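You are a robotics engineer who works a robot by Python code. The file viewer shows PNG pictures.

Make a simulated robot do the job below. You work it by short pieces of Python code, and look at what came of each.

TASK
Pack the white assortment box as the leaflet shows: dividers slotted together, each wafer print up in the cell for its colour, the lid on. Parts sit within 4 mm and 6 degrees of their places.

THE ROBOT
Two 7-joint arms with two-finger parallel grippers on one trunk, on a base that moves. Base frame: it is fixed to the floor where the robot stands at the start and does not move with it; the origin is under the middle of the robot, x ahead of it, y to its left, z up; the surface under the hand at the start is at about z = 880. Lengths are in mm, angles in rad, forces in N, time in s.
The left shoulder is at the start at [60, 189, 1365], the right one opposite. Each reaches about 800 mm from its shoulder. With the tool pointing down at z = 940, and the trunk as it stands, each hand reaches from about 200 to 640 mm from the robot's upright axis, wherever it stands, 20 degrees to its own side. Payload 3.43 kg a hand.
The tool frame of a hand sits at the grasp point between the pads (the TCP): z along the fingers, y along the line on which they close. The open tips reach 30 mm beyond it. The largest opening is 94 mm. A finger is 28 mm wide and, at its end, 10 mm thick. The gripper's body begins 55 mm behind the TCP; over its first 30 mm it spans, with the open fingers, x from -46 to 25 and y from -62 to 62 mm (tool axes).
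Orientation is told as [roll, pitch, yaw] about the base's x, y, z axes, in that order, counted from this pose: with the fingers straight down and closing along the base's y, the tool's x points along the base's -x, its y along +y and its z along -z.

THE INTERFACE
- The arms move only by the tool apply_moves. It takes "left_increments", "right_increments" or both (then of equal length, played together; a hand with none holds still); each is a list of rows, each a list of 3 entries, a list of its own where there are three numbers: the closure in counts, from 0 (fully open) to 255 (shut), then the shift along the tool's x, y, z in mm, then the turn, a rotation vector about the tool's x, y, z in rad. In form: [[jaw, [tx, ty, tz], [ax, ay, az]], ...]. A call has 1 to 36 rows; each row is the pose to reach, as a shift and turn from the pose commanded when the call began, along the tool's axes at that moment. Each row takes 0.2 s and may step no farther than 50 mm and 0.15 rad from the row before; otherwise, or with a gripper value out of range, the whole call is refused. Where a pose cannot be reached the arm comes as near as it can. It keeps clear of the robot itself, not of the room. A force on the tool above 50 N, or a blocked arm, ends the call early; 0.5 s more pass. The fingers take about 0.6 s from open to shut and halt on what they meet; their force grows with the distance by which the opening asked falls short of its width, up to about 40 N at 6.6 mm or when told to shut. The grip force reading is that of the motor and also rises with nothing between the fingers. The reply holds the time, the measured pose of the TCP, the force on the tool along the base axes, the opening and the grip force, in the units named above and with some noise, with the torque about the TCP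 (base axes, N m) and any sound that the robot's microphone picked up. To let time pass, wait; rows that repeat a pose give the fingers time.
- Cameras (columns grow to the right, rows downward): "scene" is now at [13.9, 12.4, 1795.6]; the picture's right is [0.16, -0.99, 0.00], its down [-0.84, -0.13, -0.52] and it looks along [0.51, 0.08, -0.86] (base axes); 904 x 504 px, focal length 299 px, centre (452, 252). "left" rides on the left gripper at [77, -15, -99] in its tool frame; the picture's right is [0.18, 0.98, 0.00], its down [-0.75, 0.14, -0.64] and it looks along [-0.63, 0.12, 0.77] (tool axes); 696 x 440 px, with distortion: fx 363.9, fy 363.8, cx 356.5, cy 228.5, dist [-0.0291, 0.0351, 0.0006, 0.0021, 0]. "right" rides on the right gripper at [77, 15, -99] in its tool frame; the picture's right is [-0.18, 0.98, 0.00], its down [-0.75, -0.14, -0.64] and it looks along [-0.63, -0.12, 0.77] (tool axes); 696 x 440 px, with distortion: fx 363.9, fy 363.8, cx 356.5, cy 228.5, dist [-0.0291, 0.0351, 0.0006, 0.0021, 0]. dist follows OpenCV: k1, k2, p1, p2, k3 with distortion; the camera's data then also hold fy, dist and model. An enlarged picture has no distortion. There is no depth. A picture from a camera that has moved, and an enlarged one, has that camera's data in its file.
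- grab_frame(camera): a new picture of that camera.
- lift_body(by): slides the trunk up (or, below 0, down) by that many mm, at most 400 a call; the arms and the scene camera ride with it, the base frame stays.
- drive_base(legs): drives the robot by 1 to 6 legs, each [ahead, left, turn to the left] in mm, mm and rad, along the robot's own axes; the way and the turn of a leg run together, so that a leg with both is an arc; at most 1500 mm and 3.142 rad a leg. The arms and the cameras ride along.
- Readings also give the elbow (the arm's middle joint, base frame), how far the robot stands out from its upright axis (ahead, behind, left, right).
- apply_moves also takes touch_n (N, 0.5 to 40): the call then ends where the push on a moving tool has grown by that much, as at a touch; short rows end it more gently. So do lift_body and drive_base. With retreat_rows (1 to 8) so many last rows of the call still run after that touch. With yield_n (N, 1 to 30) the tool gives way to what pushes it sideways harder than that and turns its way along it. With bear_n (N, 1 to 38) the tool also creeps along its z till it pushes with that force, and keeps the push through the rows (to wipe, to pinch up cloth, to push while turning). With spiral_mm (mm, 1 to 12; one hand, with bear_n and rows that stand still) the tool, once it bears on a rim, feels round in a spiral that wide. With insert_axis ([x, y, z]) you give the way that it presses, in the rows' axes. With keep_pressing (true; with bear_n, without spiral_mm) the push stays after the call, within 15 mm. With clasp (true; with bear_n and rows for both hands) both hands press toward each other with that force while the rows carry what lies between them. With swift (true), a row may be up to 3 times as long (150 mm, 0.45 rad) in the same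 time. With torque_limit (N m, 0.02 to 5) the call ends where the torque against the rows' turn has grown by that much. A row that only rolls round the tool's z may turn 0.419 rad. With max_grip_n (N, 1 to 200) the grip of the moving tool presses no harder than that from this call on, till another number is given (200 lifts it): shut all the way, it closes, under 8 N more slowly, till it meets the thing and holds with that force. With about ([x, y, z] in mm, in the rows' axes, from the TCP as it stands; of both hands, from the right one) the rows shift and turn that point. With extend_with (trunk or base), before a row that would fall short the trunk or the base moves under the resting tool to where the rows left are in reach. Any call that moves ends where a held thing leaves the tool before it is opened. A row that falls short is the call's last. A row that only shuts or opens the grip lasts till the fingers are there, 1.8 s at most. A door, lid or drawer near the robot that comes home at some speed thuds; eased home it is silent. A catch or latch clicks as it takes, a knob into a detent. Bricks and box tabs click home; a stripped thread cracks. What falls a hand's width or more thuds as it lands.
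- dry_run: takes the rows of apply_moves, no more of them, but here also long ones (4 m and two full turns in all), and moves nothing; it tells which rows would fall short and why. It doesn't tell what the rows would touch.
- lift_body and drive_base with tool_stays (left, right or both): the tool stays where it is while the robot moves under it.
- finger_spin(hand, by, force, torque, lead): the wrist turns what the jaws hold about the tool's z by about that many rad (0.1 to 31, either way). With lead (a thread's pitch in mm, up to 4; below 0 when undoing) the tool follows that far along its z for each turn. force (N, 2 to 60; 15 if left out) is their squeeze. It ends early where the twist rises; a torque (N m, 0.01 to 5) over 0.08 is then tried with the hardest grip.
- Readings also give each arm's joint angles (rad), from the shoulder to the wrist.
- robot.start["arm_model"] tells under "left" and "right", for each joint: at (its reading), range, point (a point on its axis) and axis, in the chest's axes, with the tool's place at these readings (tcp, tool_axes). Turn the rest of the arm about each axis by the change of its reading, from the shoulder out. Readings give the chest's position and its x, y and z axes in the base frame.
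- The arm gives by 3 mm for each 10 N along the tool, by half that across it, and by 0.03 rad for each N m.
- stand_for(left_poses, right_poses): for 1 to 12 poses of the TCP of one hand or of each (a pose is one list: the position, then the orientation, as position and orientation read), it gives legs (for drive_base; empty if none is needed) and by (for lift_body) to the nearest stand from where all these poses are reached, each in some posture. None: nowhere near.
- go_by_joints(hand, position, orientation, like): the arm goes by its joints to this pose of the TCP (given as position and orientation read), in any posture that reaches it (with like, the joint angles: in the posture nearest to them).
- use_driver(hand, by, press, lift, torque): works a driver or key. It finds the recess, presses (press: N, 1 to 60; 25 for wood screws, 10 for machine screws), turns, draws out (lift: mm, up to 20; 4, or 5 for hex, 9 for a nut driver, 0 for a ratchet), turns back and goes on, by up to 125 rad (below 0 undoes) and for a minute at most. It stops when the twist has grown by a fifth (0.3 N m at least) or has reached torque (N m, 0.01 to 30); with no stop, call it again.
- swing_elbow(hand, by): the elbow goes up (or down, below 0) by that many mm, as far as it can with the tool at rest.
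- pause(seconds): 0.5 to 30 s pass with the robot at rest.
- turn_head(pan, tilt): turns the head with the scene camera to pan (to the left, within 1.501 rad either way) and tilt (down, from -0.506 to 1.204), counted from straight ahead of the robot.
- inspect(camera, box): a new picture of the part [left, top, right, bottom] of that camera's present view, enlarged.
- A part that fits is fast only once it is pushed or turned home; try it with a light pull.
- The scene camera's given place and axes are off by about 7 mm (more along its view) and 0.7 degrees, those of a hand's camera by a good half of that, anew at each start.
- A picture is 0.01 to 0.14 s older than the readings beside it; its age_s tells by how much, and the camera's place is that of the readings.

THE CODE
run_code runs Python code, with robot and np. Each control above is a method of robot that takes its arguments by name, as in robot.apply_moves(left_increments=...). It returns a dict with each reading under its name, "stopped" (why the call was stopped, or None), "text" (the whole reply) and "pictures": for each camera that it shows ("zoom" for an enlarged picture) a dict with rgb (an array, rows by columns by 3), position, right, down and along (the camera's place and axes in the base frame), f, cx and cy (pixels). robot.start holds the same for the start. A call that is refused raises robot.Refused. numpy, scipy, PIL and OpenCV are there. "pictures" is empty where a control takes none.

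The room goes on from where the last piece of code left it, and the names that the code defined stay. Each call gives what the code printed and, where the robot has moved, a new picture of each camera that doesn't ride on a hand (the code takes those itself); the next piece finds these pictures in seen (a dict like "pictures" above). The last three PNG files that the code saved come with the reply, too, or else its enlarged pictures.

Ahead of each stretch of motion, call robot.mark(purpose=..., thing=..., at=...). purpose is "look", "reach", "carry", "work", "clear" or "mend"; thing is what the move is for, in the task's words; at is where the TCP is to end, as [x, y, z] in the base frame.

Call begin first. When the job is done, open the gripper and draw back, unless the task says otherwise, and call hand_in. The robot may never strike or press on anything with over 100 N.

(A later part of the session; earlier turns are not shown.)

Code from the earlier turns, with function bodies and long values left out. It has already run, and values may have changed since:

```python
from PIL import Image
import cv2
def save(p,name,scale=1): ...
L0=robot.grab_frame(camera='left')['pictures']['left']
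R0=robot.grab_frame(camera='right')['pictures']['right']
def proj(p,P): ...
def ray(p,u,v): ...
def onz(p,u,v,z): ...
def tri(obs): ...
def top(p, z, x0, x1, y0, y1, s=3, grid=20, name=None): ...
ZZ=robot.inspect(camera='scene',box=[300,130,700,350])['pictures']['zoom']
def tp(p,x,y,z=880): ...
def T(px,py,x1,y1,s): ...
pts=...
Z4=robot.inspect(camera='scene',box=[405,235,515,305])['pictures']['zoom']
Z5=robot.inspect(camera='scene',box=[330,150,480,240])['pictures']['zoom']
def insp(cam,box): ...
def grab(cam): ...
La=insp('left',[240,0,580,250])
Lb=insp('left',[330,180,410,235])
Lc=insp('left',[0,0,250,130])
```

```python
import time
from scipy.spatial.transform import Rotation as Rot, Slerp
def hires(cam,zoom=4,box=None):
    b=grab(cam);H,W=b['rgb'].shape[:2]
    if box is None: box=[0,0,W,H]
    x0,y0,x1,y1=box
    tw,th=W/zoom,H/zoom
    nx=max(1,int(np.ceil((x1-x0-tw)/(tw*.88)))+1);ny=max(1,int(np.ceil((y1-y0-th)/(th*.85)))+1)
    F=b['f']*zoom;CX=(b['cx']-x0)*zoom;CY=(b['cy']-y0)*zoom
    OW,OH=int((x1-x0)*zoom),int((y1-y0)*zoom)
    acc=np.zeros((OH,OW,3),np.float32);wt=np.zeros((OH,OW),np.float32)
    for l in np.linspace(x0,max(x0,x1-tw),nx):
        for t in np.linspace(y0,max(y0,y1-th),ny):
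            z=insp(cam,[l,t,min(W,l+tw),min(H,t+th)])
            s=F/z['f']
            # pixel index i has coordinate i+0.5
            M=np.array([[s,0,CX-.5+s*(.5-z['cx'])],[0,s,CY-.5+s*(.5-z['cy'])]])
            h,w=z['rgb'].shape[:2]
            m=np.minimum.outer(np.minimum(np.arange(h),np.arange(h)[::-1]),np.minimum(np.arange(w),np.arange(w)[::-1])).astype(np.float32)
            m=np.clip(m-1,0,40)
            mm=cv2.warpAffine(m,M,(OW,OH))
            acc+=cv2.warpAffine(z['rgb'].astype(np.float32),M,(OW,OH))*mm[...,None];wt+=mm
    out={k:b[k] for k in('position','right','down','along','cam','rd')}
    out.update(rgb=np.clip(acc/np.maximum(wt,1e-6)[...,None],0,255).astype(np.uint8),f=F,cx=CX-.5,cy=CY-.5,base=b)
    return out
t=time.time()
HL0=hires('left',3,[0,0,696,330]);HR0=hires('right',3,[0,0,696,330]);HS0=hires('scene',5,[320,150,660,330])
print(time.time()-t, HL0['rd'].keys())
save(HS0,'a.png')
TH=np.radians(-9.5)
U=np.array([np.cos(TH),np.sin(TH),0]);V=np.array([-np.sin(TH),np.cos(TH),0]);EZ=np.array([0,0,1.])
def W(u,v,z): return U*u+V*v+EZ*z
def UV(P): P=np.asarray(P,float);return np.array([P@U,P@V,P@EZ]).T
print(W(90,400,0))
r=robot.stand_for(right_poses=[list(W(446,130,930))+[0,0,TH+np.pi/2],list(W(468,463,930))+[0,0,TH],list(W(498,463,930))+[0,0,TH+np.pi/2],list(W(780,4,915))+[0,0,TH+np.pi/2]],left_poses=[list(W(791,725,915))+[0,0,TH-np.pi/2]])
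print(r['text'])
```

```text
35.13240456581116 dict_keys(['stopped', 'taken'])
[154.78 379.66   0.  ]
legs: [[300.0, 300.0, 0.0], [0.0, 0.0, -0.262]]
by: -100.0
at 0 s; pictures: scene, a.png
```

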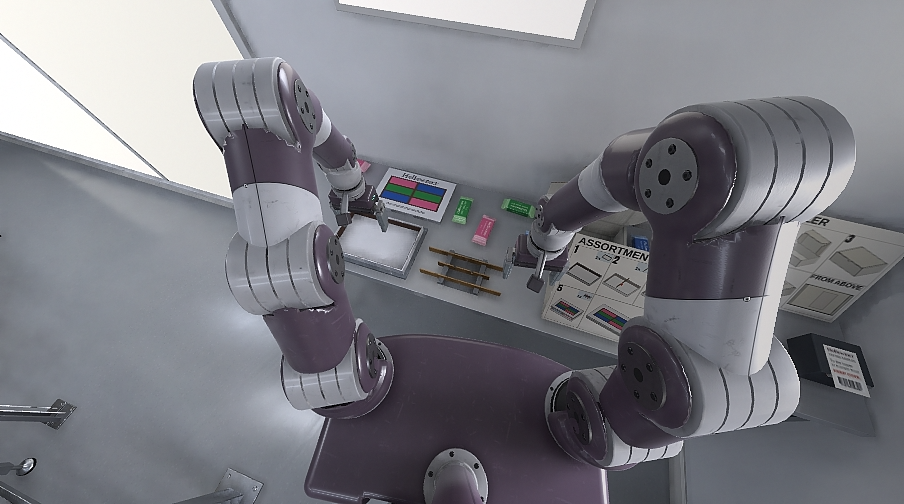

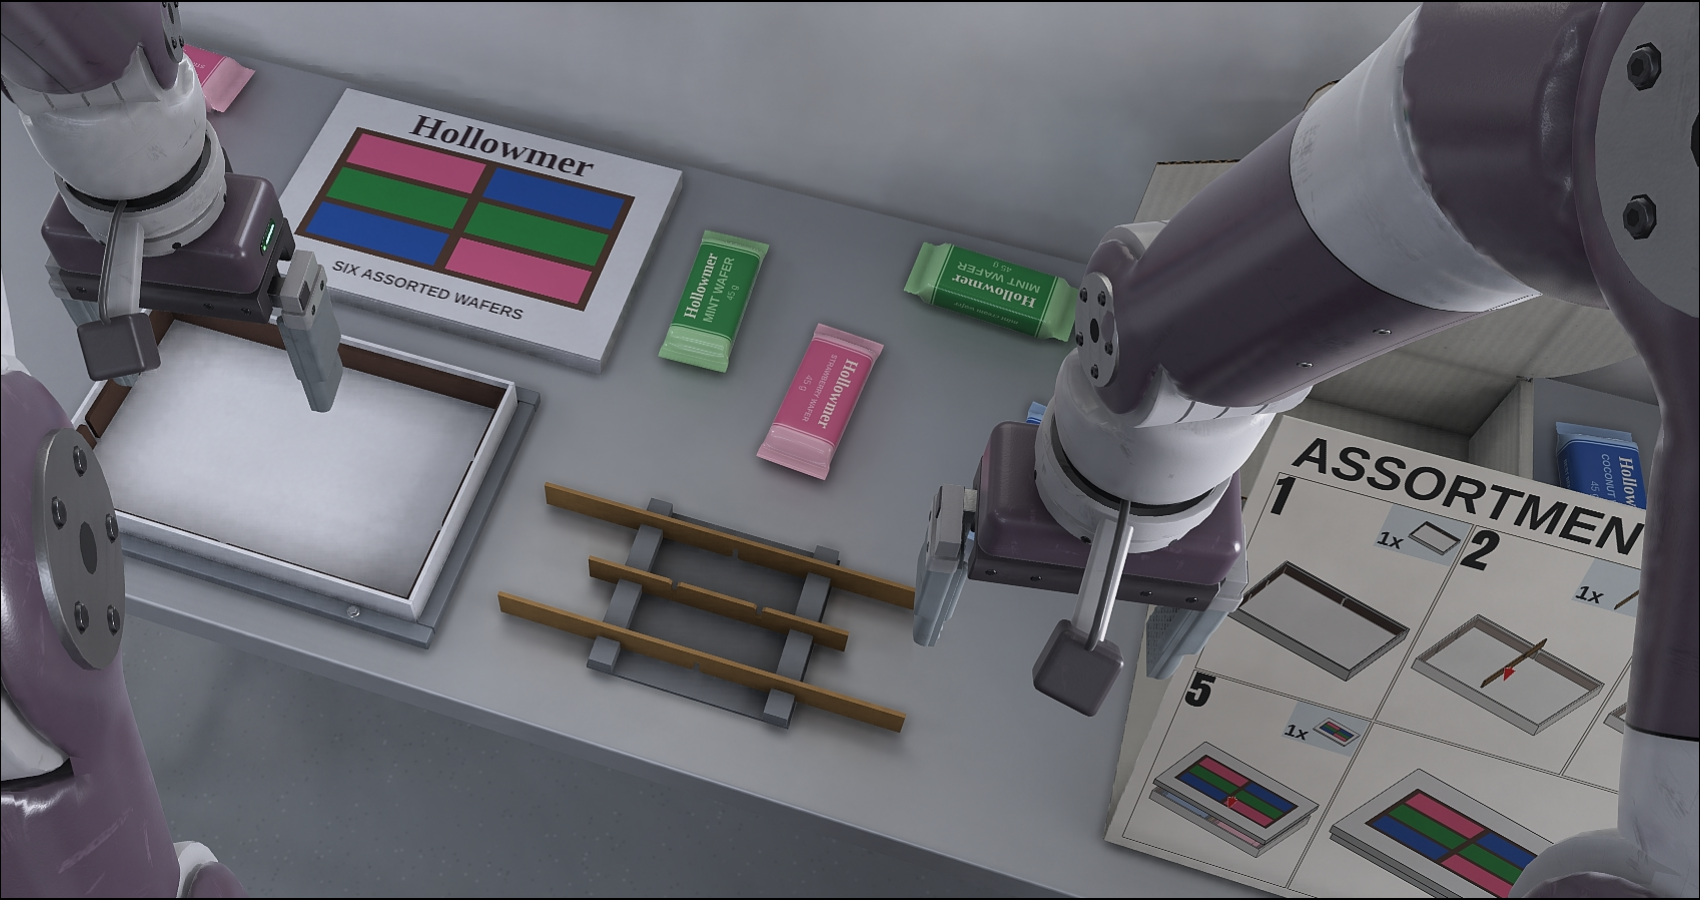

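```python
robot.mark(purpose='reach',thing='short divider',at=[float(x) for x in W(446,130,930)])
r=robot.drive_base(legs=[[123,391,-0.166]])
print(r['text']);last=r
```

```text
time_s: 2.4
left_position: [625.9, 616.7, 1183.1]
left_orientation: [-0.005, 0.001, -0.169]
left_wrist_force: [-0.1, -0.4, 0.2]
left_moment: [-0.03, -0.03, 0.0]
left_grip_width: 93.9
left_gripper_force: 0.1
left_joint angles: [0.316, 0.485, 0.244, 1.841, -0.002, 0.567, -0.312]
left_elbow: [449.1, 585.8, 1602.1]
right_position: [464.4, 219.8, 1200.3]
right_orientation: [-0.004, 0.002, -0.169]
right_wrist_force: [0.6, 0.6, -0.3]
right_moment: [-0.05, 0.02, 0.0]
right_grip_width: 93.7
right_gripper_force: 0.0
right_joint angles: [-0.278, 0.166, 0.38, 2.171, 0.002, 0.422, 0.278]
right_elbow: [320.2, 199.3, 1639.0]
trunk travel left (down, up): [-937.0, 53.0]
robot x, y, heading: [154.8, 379.9, -0.17]
stands out: [477.0, 241.0, 375.0, 264.0]
chest position: [158.7, 384.9, 1364.8]
chest axes: [[0.9857, -0.1684, -0.0024], [0.1684, 0.9857, -0.0045], [0.0031, 0.004, 1.0]]
head pan, tilt: [0.159, 1.025]
at 2 s; pictures: scene
```

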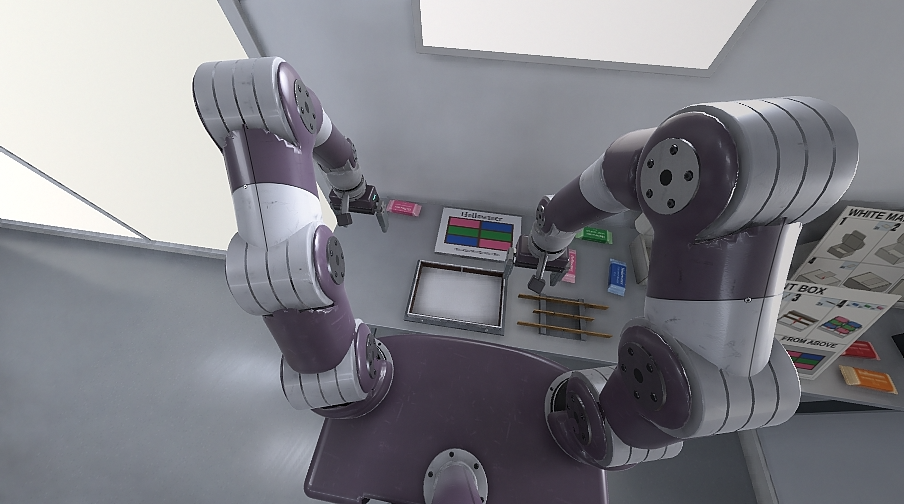

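```python
Z=insp('scene',[765,280,904,385]);save(Z,'a.png',1.5)
HS1=hires('scene',5,[340,170,660,370]);save(HS1,'b.png')
HR1=hires('right',3,[0,0,696,330]);HL1=hires('left',3,[0,0,696,330])
Image.fromarray(np.vstack([HR1['rgb'],HL1['rgb']])).resize((1392,1320),Image.LANCZOS).save('c.png')
```

```text
at 2 s; pictures: a.png, b.png, c.png
```

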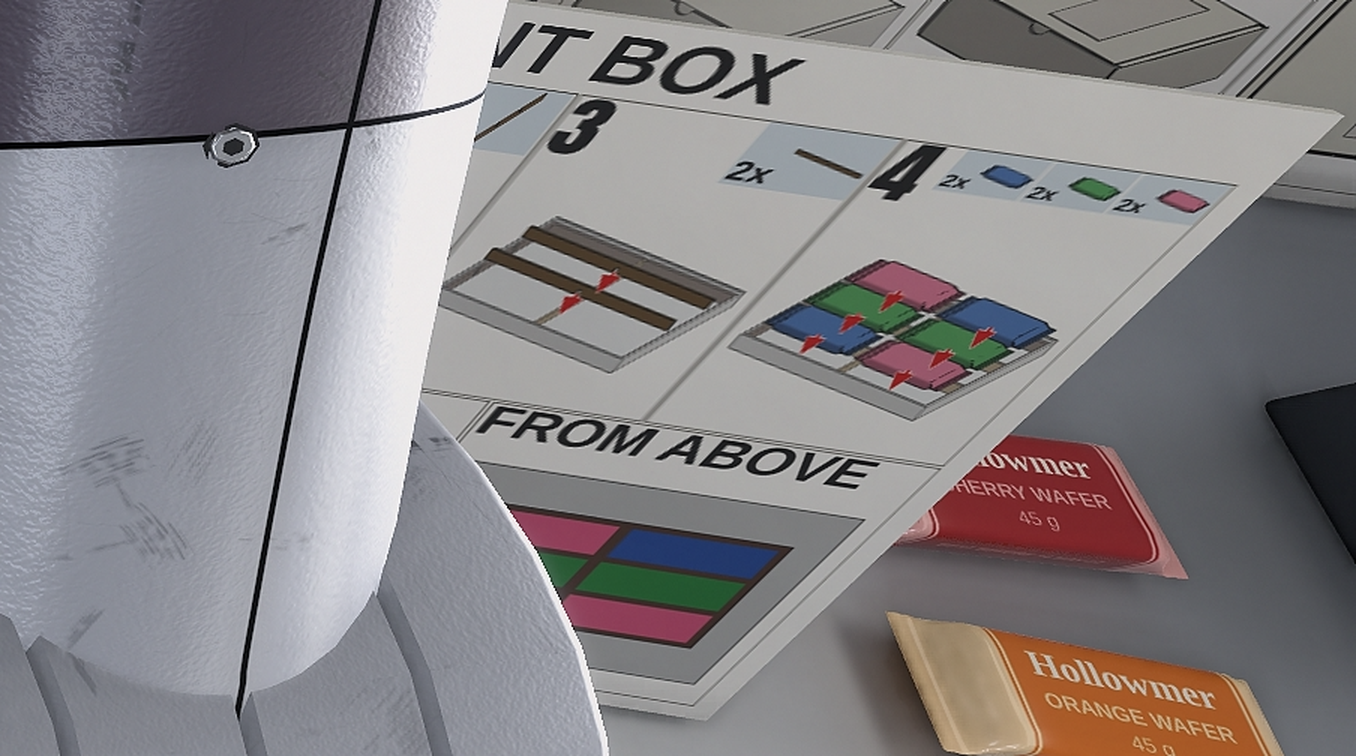

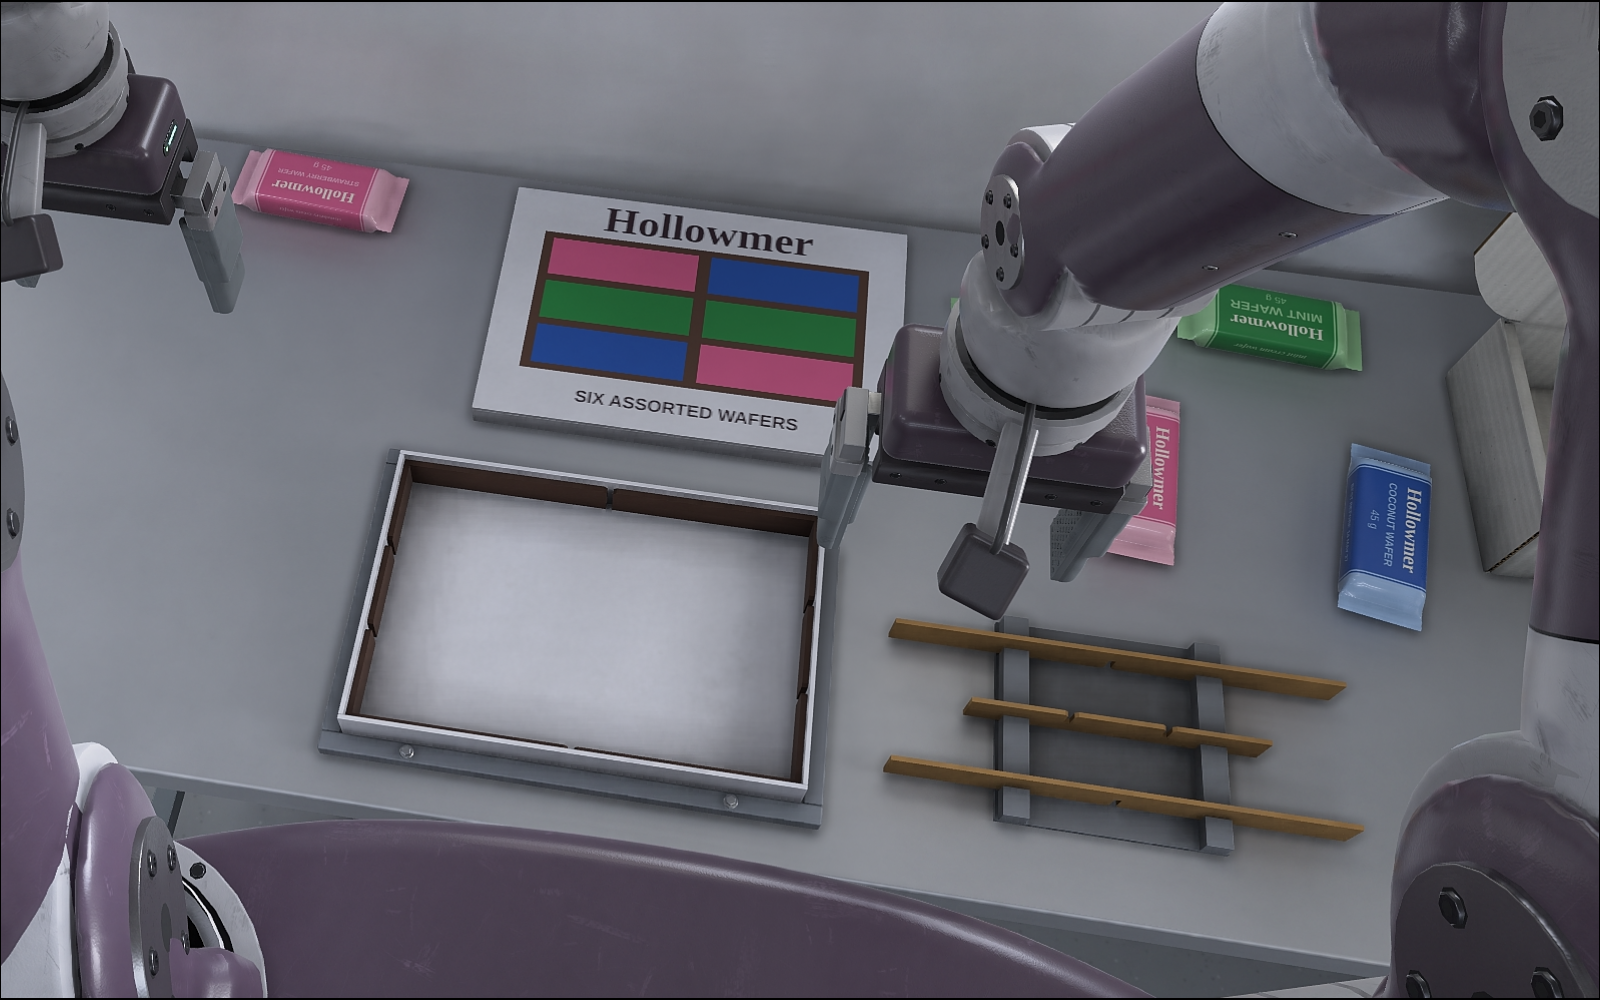

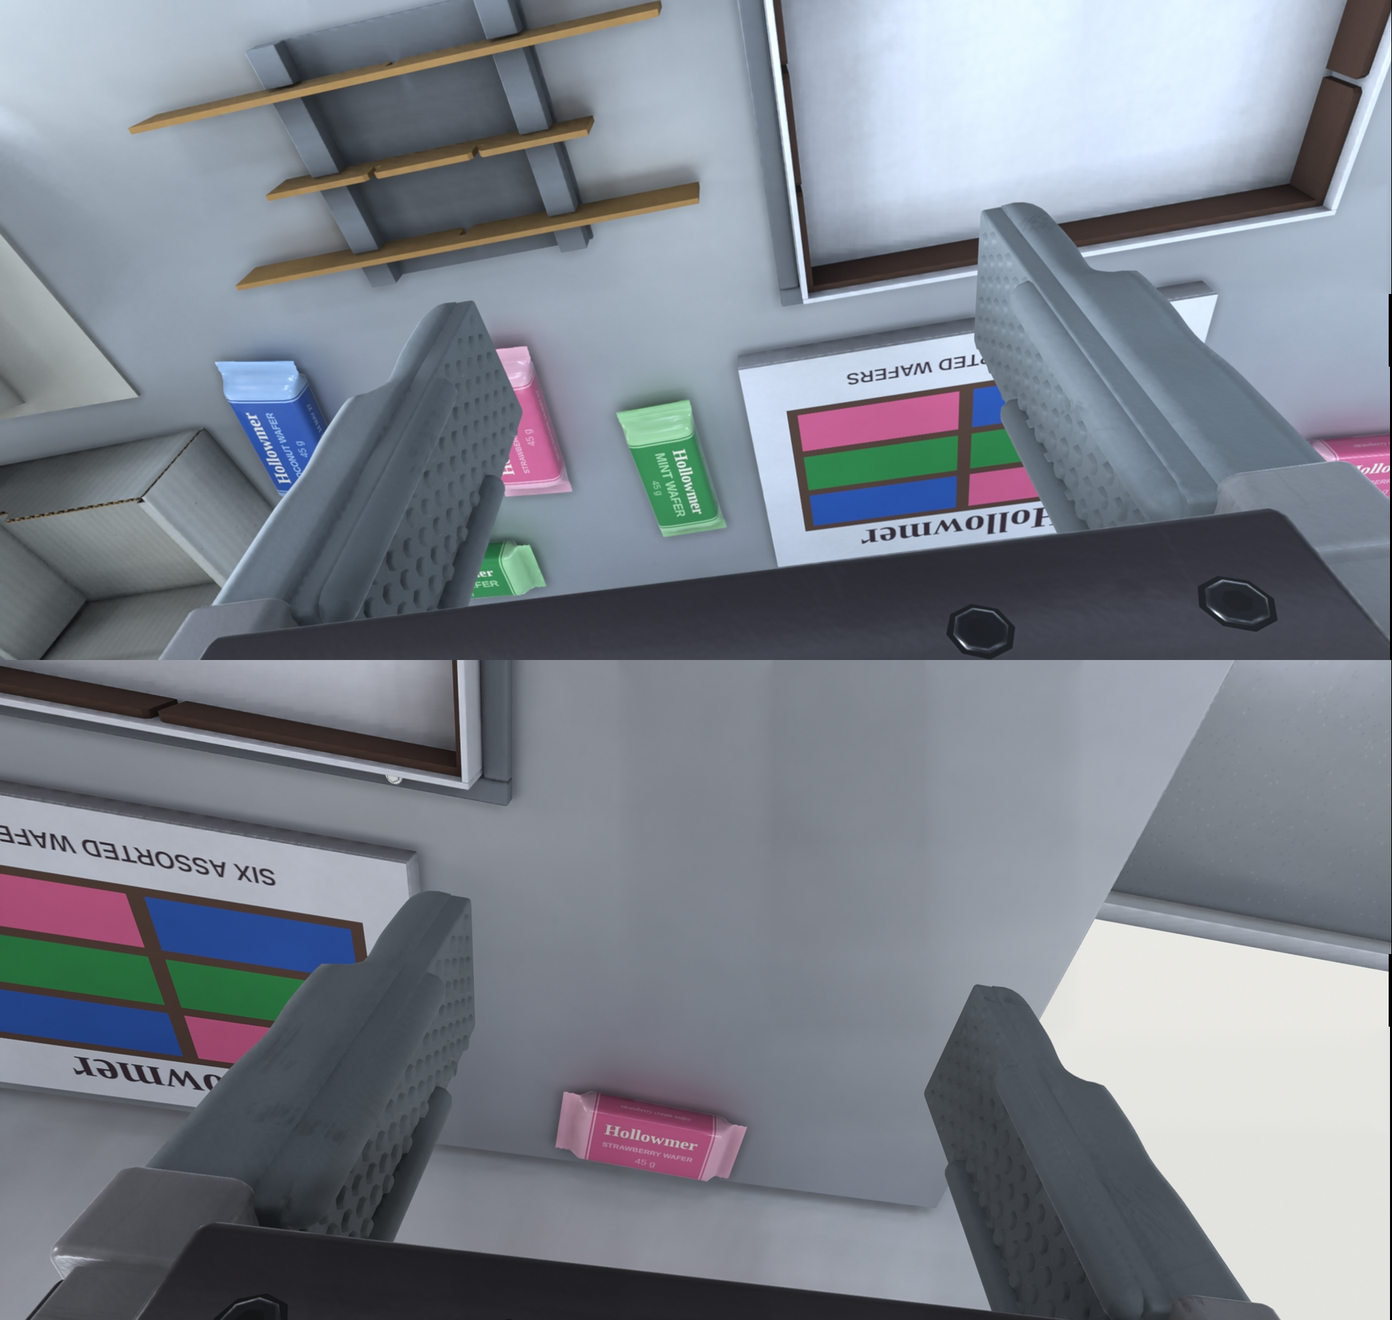

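```python
from scipy.optimize import least_squares
from scipy.ndimage import map_coordinates, gaussian_filter
IM={'S0':HS0,'S1':HS1,'L0':HL0,'L1':HL1,'R0':HR0,'R1':HR1}
def conv(src,u,v,dst):
    o,d=ray(src,u,v);return tuple(proj(dst,o+d*500))
def camR(p):
    M=np.array([p['right'],p['down'],p['along']]).T;a,_,b=np.linalg.svd(M);return a@b
def corr(p,Pm=None,key=None):
    Pm=Pm or PAR
    c=np.array(Pm['cam_'+p['cam']],float)
    if key and 'im_'+key in Pm: c=c+Pm['im_'+key]
    if 'R0_' not in p: p['R0_']=camR(p)
    R=p['R0_'];R2=R@Rot.from_rotvec(c[3:]*1e-3).as_matrix()
    q=dict(p);q.pop('R0_');q.update(position=p['position']+R@c[:3],right=R2[:,0],down=R2[:,1],along=R2[:,2]);return q
def fr(pose,loc):  # pose: u,v,yaw(mrad); loc in table-like axes
    a=pose[2]*1e-3;loc=np.asarray(loc,float)
    u=pose[0]+np.cos(a)*loc[...,0]-np.sin(a)*loc[...,1];v=pose[1]+np.sin(a)*loc[...,0]+np.cos(a)*loc[...,1]
    return u[...,None]*U+v[...,None]*V+loc[...,2][...,None]*EZ
PAR={'cam_scene':np.zeros(6),'cam_left':np.zeros(6),'cam_right':np.zeros(6),
 'box':np.array([465,463,0.]),'boxd':np.array([186,282,912.]),'lid':np.array([720,425,0.]),'lidd':np.array([196,292,898.]),'prt':np.array([120,240,0.]),
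 'dS':np.array([446,130,0.]),'dN':np.array([400,130,0.]),'dF':np.array([492,130,0.]),'dd':np.array([4,180,276,912,890.])}
PRI={'cam_scene':(np.zeros(6),np.array([6,6,9,12,12,12.])),'cam_left':(np.zeros(6),np.array([3,3,5,7,7,7.])),'cam_right':(np.zeros(6),np.array([3,3,5,7,7,7.]))}
def addim(k,p):
    IM[k]=p;PAR['im_'+k]=np.zeros(6);PRI['im_'+k]=(np.zeros(6),np.array([.3,.3,.3,.7,.7,.7]))
for k in list(IM):addim(k,IM[k])
def point(Pm,n):
    o,c=n.split('.');su={'N':-1,'F':1}[c[0]];sv={'L':1,'R':-1}[c[1]]
    if o in('box','lid'): d=Pm[o+'d'];return fr(Pm[o],[su*d[0]/2,sv*d[1]/2,d[2]])
    if o=='prt': d=Pm['prt'];return fr(Pm['lid'],[su*d[0]/2+d[2],sv*d[1]/2,Pm['lidd'][2]])
    d=Pm['dd'];L=d[1] if o=='dS' else d[2]
    return fr(Pm[o],[su*d[0]/2,sv*L/2,d[4] if c[-1]=='b' else d[3]])
OBS=[]
def ob(k,d,f=lambda u,v:(u,v)):
    for n,(u,v) in d.items(): OBS.append((k,n,np.array(f(u,v),float)))
ob('S0',{'box.NR':(414,604),'box.FR':(515,383),'lid.NR':(602,360),'lid.FL':(346,89),'lid.FR':(683,172),'prt.NR':(585,310),'prt.FR':(634,197),'prt.FL':(358,127),
 'dF.NL':(544,486),'dF.NLb':(546,501),'dS.NL':(588,560),'dS.NLb':(590,575),'dS.NR':(847,638),'dS.NRb':(845,651),'dN.NL':(497,595),'dN.NLb':(500,610),'dN.NR':(905,719),'dN.NRb':(902,732)})
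ob('S1',{'box.NR':(806,789),'box.FL':(400,451),'box.NL':(338,718),'lid.NL':(473,407),'lid.FL':(520,187),'lid.FR':(908,235),'prt.NL':(520,365),'prt.FR':(869,271),'prt.FL':(546,231),
 'dF.FL':(895,618),'dF.NLb':(888,636),'dF.FR':(1346,683),'dF.NRb':(1332,699),'dS.FL':(970,698),'dS.NLb':(963,713),'dS.FR':(1272,741),'dS.NRb':(1259,756),'dN.FL':(889,757),'dN.NLb':(883,771),'dN.FR':(1363,826),'dN.NRb':(1348,839)})
ob('R1',{'box.FR':(803,303),'box.FL':(1333,213),'lid.NR':(739,369),'lid.NL':(1217,294),'prt.NR':(787,410),'prt.FR':(806,531),
 'dF.FL':(699,202),'dF.NLb':(698,183),'dF.FR':(238,289),'dS.FL':(591,135),'dS.NLb':(593,116),'dS.FR':(269,199),'dN.FL':(660,14),'dN.FR':(132,133)},lambda u,v:(u*1.5,v*1.5))
ob('L1',{'box.FL':(469,788),'lid.NL':(406,864),'prt.NL':(363,922)},lambda u,v:(u*1.5,(v-660)*1.5))
ob('L0',{'box.NR':(272,66),'box.FR':(151,655),'box.FL':(884,863),'box.NL':(1208,431)},lambda u,v:conv(La,u/2-.5,v/2-.5,HL0))
ob('L0',{'dN.FL':(1282,184),'dN.NLb':(1321,134),'dS.FL':(963,351),'dS.NL':(963,335),'dS.NLb':(1016,295),'dF.NLb':(1260,618)},lambda u,v:conv(Lc,u/2-.5,v/2-.5,HL0))
ob('R0',{'dN.FL':(1003,117),'dN.FR':(597,129),'dS.FL':(902,182),'dS.FR':(659,188),'dF.FL':(941,233),'dF.FR':(593,241)},lambda u,v:conv(R0,u/1.5,v/1.5,HR0))
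def solve(resf,free,loss='soft_l1',show=True):
    sizes=[len(PAR[k]) for k in free];x0=np.concatenate([PAR[k] for k in free])
    def unp(x):
        Pm=dict(PAR);i=0
        for k,s in zip(free,sizes):Pm[k]=x[i:i+s];i+=s
        return Pm
    def f(x):
        Pm=unp(x0+x);r=resf(Pm)
        return np.concatenate([r]+[(Pm[k]-PRI[k][0])/PRI[k][1] for k in free if k in PRI]+[x*1e-3])
    s=least_squares(f,np.zeros_like(x0),diff_step=None,jac='2-point',x_scale='jac',method='lm')
    PAR.update(unp(x0+s.x));sd=unp(np.sqrt(np.diag(np.linalg.inv(s.jac.T@s.jac))))
    if show:
        for k in free: print(k,PAR[k],'' if k.startswith('im_') else sd[k])
    return s
def resP(Pm):
    C={k:corr(IM[k],Pm,k) for k in set(o[0] for o in OBS)}
    return np.concatenate([(proj(C[k],point(Pm,n))-uv)/1.2 for k,n,uv in OBS])
s=solve(resP,list(PAR))
r=resP(PAR).reshape(-1,2)*1.2;print('rms',r.std())
for o,e in zip(OBS,r):
    if np.abs(e).max()>2.5:print(o[:2],e)
```

```text
cam_scene [ -1.14  -1.78  -3.73 -18.15  -7.09  -0.74] [3.01 3.09 3.72 2.95 2.38 1.77]
cam_left [ 3.56 -2.56  2.   -6.19 -0.76 -0.47] [2.21 2.26 3.16 3.71 2.92 2.32]
cam_right [-2.41  3.64  2.48 -4.8   1.61 -1.34] [2.11 2.19 3.16 3.48 1.44 1.48]
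box [468.35 460.27   7.26] [2.61 2.06 1.88]
boxd [187.96 286.62 914.73] [0.49 0.62 2.86]
lid [710.33 418.87   4.39] [2.51 1.93 2.12]
lidd [195.61 294.69 898.2 ] [0.95 0.69 2.95]
prt [119.78 240.49   0.83] [0.76 0.66 0.47]
dS [449.37 128.54   4.48] [2.56 1.99 2.3 ]
dN [404.5  127.8    6.42] [2.6  2.02 1.84]
dF [494.4  128.71   5.29] [2.54 1.97 2.07]
dd [  3.06 182.1  279.59 908.19 886.27] [0.26 0.43 0.53 2.82 2.88]
im_S0 [ 0.06 -0.04  0.01  0.22  0.46 -0.07] 
im_S1 [-0.06  0.04 -0.02 -0.28 -0.49  0.06] 
im_L0 [ 0.02  0.08  0.06 -0.3   0.02 -0.1 ] 
im_L1 [ 0.02 -0.1  -0.05  0.23 -0.03  0.1 ] 
im_R0 [ 0.04 -0.14 -0.12  0.37 -0.    0.57] 
im_R1 [-0.06  0.17  0.12 -0.42  0.02 -0.58] 
rms 0.7862072368588052
at 2 s; pictures: none, as the robot has not moved
```

```python
RT0=np.diag([-1.,1,-1])
def Rori(o): return Rot.from_euler('xyz',o).as_matrix()@RT0
def oriR(R): return Rot.from_matrix(R@RT0.T).as_euler('xyz')
for h,ps,rs in(('left',(HL0,HL1),(robot.start,last)),('right',(HR0,HR1),(robot.start,last))):
    for p,r in zip(ps,rs):
        R=Rori(r[h+'_orientation']);print(h,R.T@(p['position']-r[h+'_position']),(R.T@camR(p)).T.ravel().round(4).tolist())
def crop(p,uv,w,s,marks=()):
    M=np.array([[s,0,w*s/2-s*uv[0]],[0,s,w*s/2-s*uv[1]]])
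    im=cv2.warpAffine(np.ascontiguousarray(p['rgb'].astype(np.uint8)),M,(int(w*s),int(w*s)),flags=cv2.INTER_CUBIC)
    for m in marks:
        c=M@np.r_[m,1]
        if np.abs(c).max()<1e4: cv2.drawMarker(im,(int(round(c[0])),int(round(c[1]))),(255,0,0),cv2.MARKER_CROSS,7,1)
    return im
rows=[]
for h,p in(('left',HL1),('right',HR1)):
    R=Rori(last[h+'_orientation']);t=np.array(last[h+'_position']);q=corr(p);row=[]
    for sy in(-1,1):
        ms=[proj(q,t+R@[x,sy*47,z]) for x in(-14,-7,0,7,14) for z in(30,15,0)]
        row.append(crop(p,proj(q,t+R@[0,sy*47,20]),340,2,ms))
    rows.append(np.hstack(row))
Image.fromarray(np.vstack(rows)).save('a.png')
```

```text
left [ 76.18 -15.27 -98.03] [0.1853, 0.9827, -0.0, -0.7527, 0.1419, -0.6429, -0.6318, 0.1191, 0.766]
left [  75.91  -15.16 -100.05] [0.1839, 0.9829, -0.0029, -0.7543, 0.1392, -0.6415, -0.6302, 0.1202, 0.7671]
right [ 74.88  14.28 -97.34] [-0.1853, 0.9827, 0.0006, -0.7532, -0.1416, -0.6423, -0.6311, -0.1195, 0.7664]
right [  75.95   13.66 -100.7 ] [-0.1834, 0.983, -0.0006, -0.7546, -0.1412, -0.6408, -0.63, -0.117, 0.7677]
at 2 s; pictures: a.png
```

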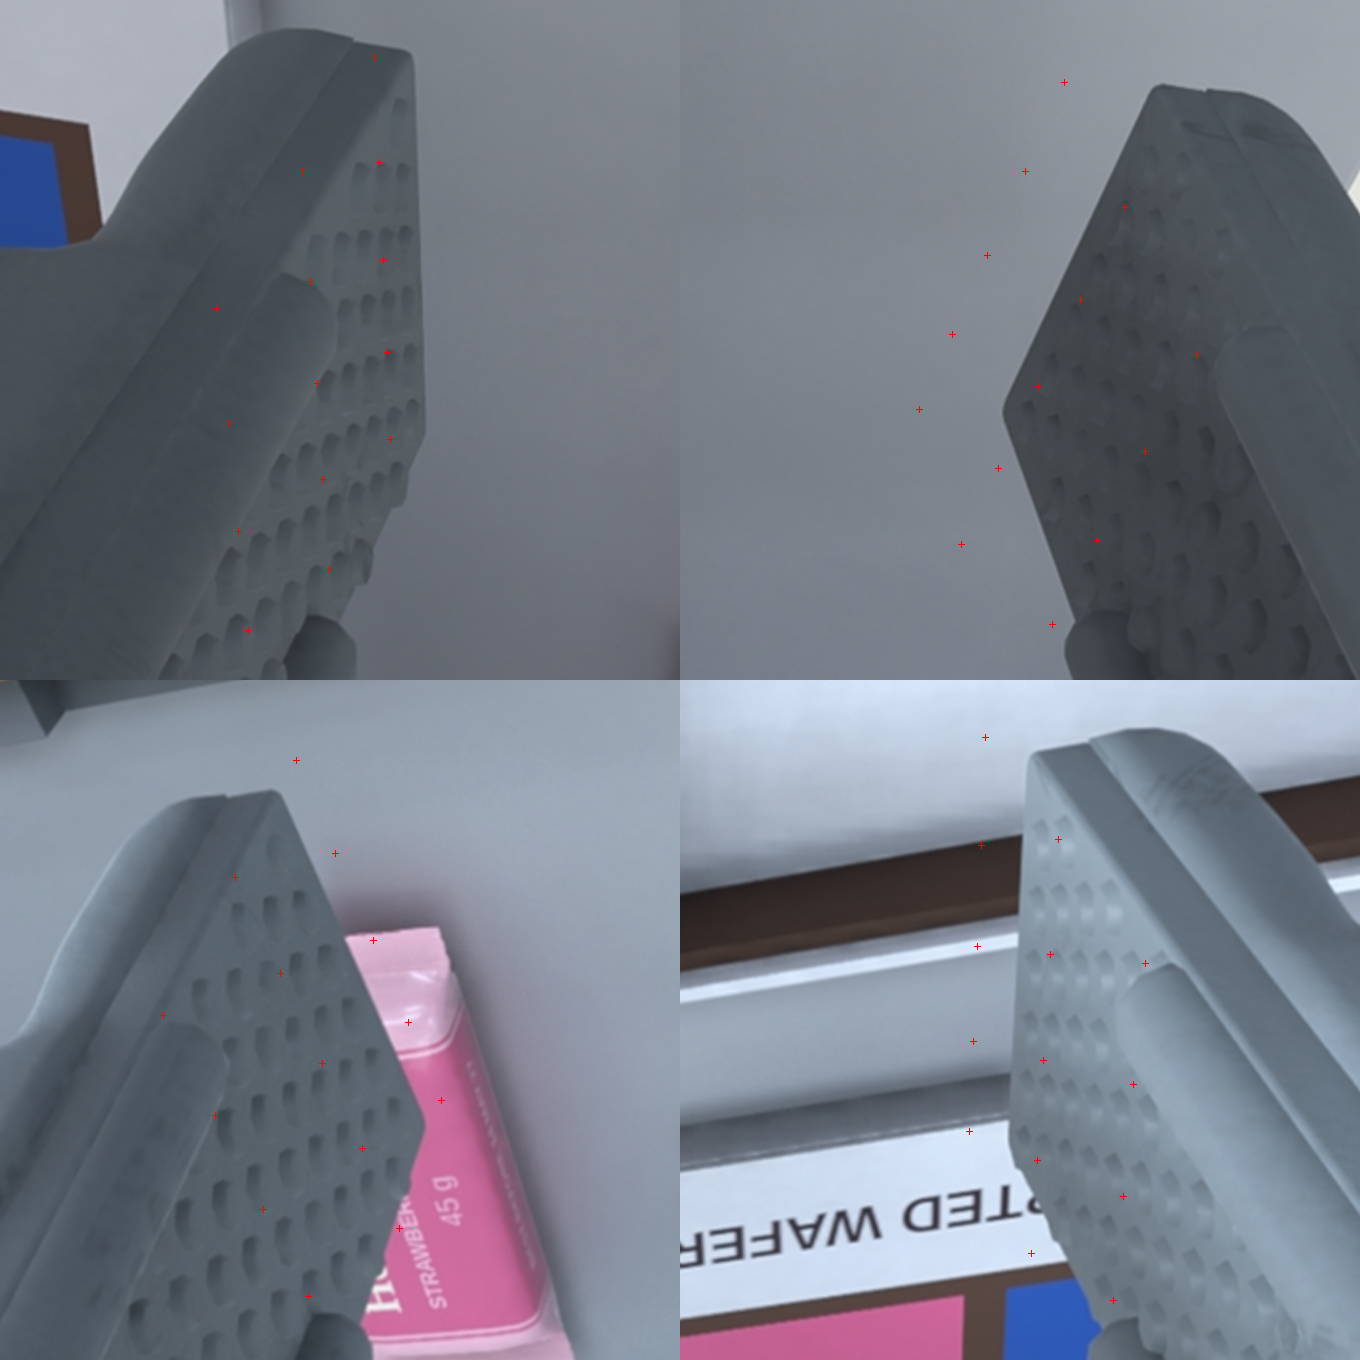

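```python
def mount(h):
    s=1 if h=='left' else -1
    M=np.array([[s*.1843,.9829,0],[-.7535,s*.1413,-.642],[-.631,s*.1183,.7667]]).T;a,_,b=np.linalg.svd(M)
    return a@b,np.array([77,-15.*s,-99])
def toolof(p):
    M,c=mount(p['cam']);R=camR(p)@M.T;return p['position']-R@c,R
FOBS=[]
for h,k,pp in(('left','L1',{(-1,1):(413,52),(-1,-1):(426,433),(1,1):(475,83),(1,-1):(321,410)}),('right','R1',{(-1,1):(278,109),(-1,-1):(426,444),(1,1):(349,72),(1,-1):(328,463)})):
    p=IM[k];R=Rori(last[h+'_orientation']);t=np.array(last[h+'_position']);q=corr(p)
    for (sy,sx),uv in pp.items():
        FOBS.append((k,sx,sy,proj(q,t+R@[0,sy*47,20])+(np.array(uv)-340)/2))
PAR['fin']=np.array([14,49,30.]);PRI['fin']=(np.array([14,48.5,30.]),np.array([.7,1.5,.7]))
TO={k:toolof(IM[k]) for k in('L1','R1')}
def resF(Pm):
    C={k:corr(IM[k],Pm) for k in TO}
    return np.concatenate([(proj(C[k],TO[k][0]+TO[k][1]@(Pm['fin']*[sx,sy,1]))-uv)/1.5 for k,sx,sy,uv in FOBS])
s=solve(lambda Pm:np.r_[resP(Pm),resF(Pm)],list(PAR));print(resF(PAR)*1.5,resP(PAR).std())

def Ryaw(y): return Rori([0,0,TH+y])
CMD={h:(np.array(last[h+'_position']),Rori(last[h+'_orientation'])) for h in('left','right')}
JAW={'left':0,'right':0}
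def jaw(w): return int(round(np.clip(255*(1-w/94),0,255)))
def path(h,wps,v=40,w=.14,n=None,ease=True):
    """wps: list of (pos,R,jaw); a rounded path through them, eased at both ends"""
    P=[CMD[h][0]]+[np.array(a[0],float) for a in wps];Rs=[CMD[h][1]]+[a[1] for a in wps];J=[JAW[h]]+[a[2] for a in wps]
    c=[0]
    for i in range(1,len(P)):
        c.append(c[-1]+max(np.linalg.norm(P[i]-P[i-1])/v,Rot.from_matrix(Rs[i-1].T@Rs[i]).magnitude()/w,1e-3))
    c=np.array(c)
    if n is None: n=int(np.ceil(c[-1]+(1.3 if ease else 0)))
    st=np.ones(n)
    if ease and n>=4: st[0]=.5;st[-1]=.4;st[-2]=.8
    ts=np.cumsum(st)/st.sum()*c[-1];ts[-1]=c[-1]
    sl=Slerp(c,Rot.from_matrix(Rs));P=np.array(P)
    at=lambda t:np.array([np.interp(t,c,P[:,i]) for i in range(3)])
    out=[]
    for t in ts:
        d=min(.7,t,c[-1]-t)
        out.append((np.mean([at(t+e*d) for e in(-1,-.5,0,.5,1)],0),sl(t).as_matrix(),int(round(np.interp(t,c,J)))))
    return out
def rows_of(h,ps):
    p0,R0_=CMD[h]
    return [[int(j),(R0_.T@(p-p0)).tolist(),Rot.from_matrix(R0_.T@R).as_rotvec().tolist()] for p,R,j in ps]
def dry(**hp): 
    r=robot.dry_run(**{h+'_increments':rows_of(h,ps) for h,ps in hp.items()});print(r['text'])
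def rep(r,hs):
    for h in hs:
        o=np.array(r[h+'_orientation']);o[2]-=TH
        print(h,'uvz',UV(r[h+'_position']),'ori',o.round(3).tolist(),'cmd',UV(CMD[h][0]),'F',UV(r[h+'_wrist_force']),'M',UV(r[h+'_moment']),'w',r[h+'_grip_width'],'g',r[h+'_gripper_force'])
    known=('time_s','left_','right_','trunk travel','robot x','stands out','chest ','head pan')
    print('  t',r['time_s'],'chest z',r['chest position'][2],[l for l in r['text'].split('\n') if not l.startswith(known)])
def run(opts={},**hp):
    global last
    r=robot.apply_moves(**{h+'_increments':rows_of(h,ps) for h,ps in hp.items()},**opts);last=r
    for h,ps in hp.items():
        JAW[h]=ps[-1][2]
        CMD[h]=(ps[-1][0],ps[-1][1]) if not r['stopped'] else (np.array(r[h+'_position']),Rori(r[h+'_orientation']))
    rep(r,hp);return r
def mark(p,t,at): robot.mark(purpose=p,thing=t,at=[round(float(x),1) for x in at])
print(UV(CMD['right'][0]),UV(toolof(HR1)[0]),oriR(toolof(HR1)[1])*1000)
for sg in(1,-1):
    dry(right=path('right',[(W(449,128,1030),Ryaw(sg*np.pi/2),jaw(30)),(W(449,128,925),Ryaw(sg*np.pi/2),jaw(30)),(W(468,460,930),Ryaw(0),jaw(30))]))
```

```text
cam_scene [  0.96  -1.72  -0.69 -17.22  -6.47   0.03] [2.32 2.6  2.51 2.8  2.32 1.42]
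cam_left [-1.08 -1.15  4.43 -4.39  1.41  2.52] [0.42 0.62 2.13 2.91 2.39 1.46]
cam_right [-3.92  3.16  4.8  -7.91  1.12 -0.29] [0.23 0.65 2.15 2.72 1.25 1.07]
box [470.7  457.79   5.84] [1.24 0.53 1.39]
boxd [187.4  286.22 914.14] [0.43 0.5  2.06]
lid [712.33 416.31   3.98] [1.38 0.63 1.8 ]
lidd [195.49 294.25 897.57] [0.93 0.59 2.1 ]
prt [119.94 240.22   0.85] [0.74 0.6  0.47]
dS [451.4  126.69   3.52] [1.23 0.46 2.01]
dN [406.62 125.97   5.26] [1.22 0.46 1.45]
dF [496.37 126.81   4.38] [1.25 0.48 1.73]
dd [  3.   181.82 279.1  907.37 885.45] [0.25 0.38 0.41 1.97 2.04]
im_S0 [ 0.03 -0.01  0.01  0.06  0.33 -0.04] 
im_S1 [-0.03  0.   -0.01 -0.12 -0.36  0.04] 
im_L0 [ 0.18 -0.07  0.04 -0.03  0.3  -0.06] 
im_L1 [-0.01 -0.03 -0.04  0.06 -0.1  -0.  ] 
im_R0 [ 0.07 -0.2  -0.15  0.55  0.12  0.52] 
im_R1 [-0.15  0.36  0.21 -0.76 -0.1  -0.77] 
fin [13.71 47.98 29.94] [0.22 0.71 0.68]
[ 0.36 -0.35 -0.58 -0.   -0.03  0.61 -0.42  0.05 -0.2  -0.75 -0.05 -1.07
  0.17  0.44  0.18  0.86] 0.6867627217548682
[ 421.75  293.43 1200.3 ] [ 422.68  292.25 1201.88] [  -3.11    3.44 -168.08]
every row is in reach
every row is in reach
at 2 s; pictures: scene
```

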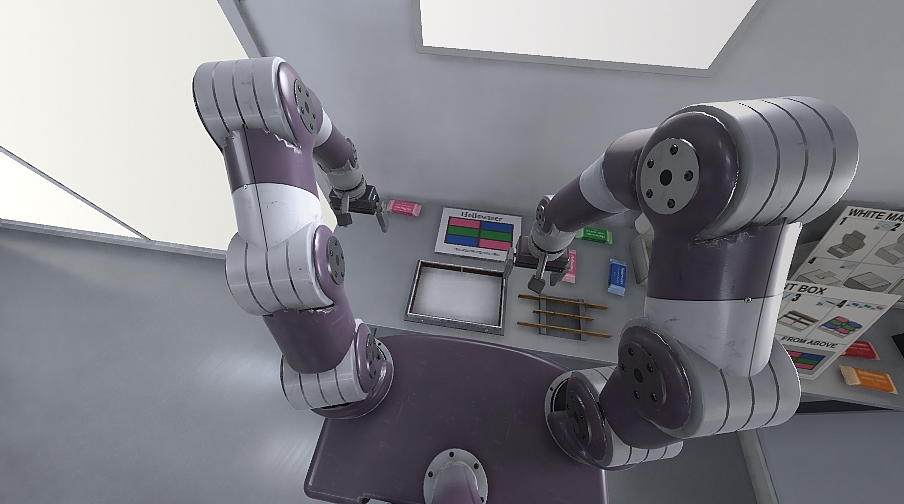

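```python
mark('reach','short divider',W(451.4,126.7,923))
r=run(right=path('right',[(W(451.4,126.7,1010),Ryaw(np.pi/2+.004),jaw(28))]))
print(r['right_joint angles'])
HR2=hires('right',3,[0,0,696,400]);t,R=toolof(HR2);print(UV(t),(oriR(R)-[0,0,TH])*1000)
save(HR2,'a.png',2/3)
```

```text
right uvz [ 451.28  124.29 1011.5 ] ori [-0.001, 0.001, 1.573] cmd [ 451.4  126.7 1010. ] F [-0.56  0.31  0.4 ] M [-0.02  0.01  0.02] w 27.0 g 0.0
  t 6.4 chest z 1363.2 ["right joints allow a turn about the tool's z of: [6.283, -4.014]"]
[0.281, 0.721, 0.616, 1.768, 0.044, 0.035, -1.902]
[ 453.88  123.33 1010.59] [  -1.73   -0.85 1574.58]
at 6 s; pictures: scene, a.png
```

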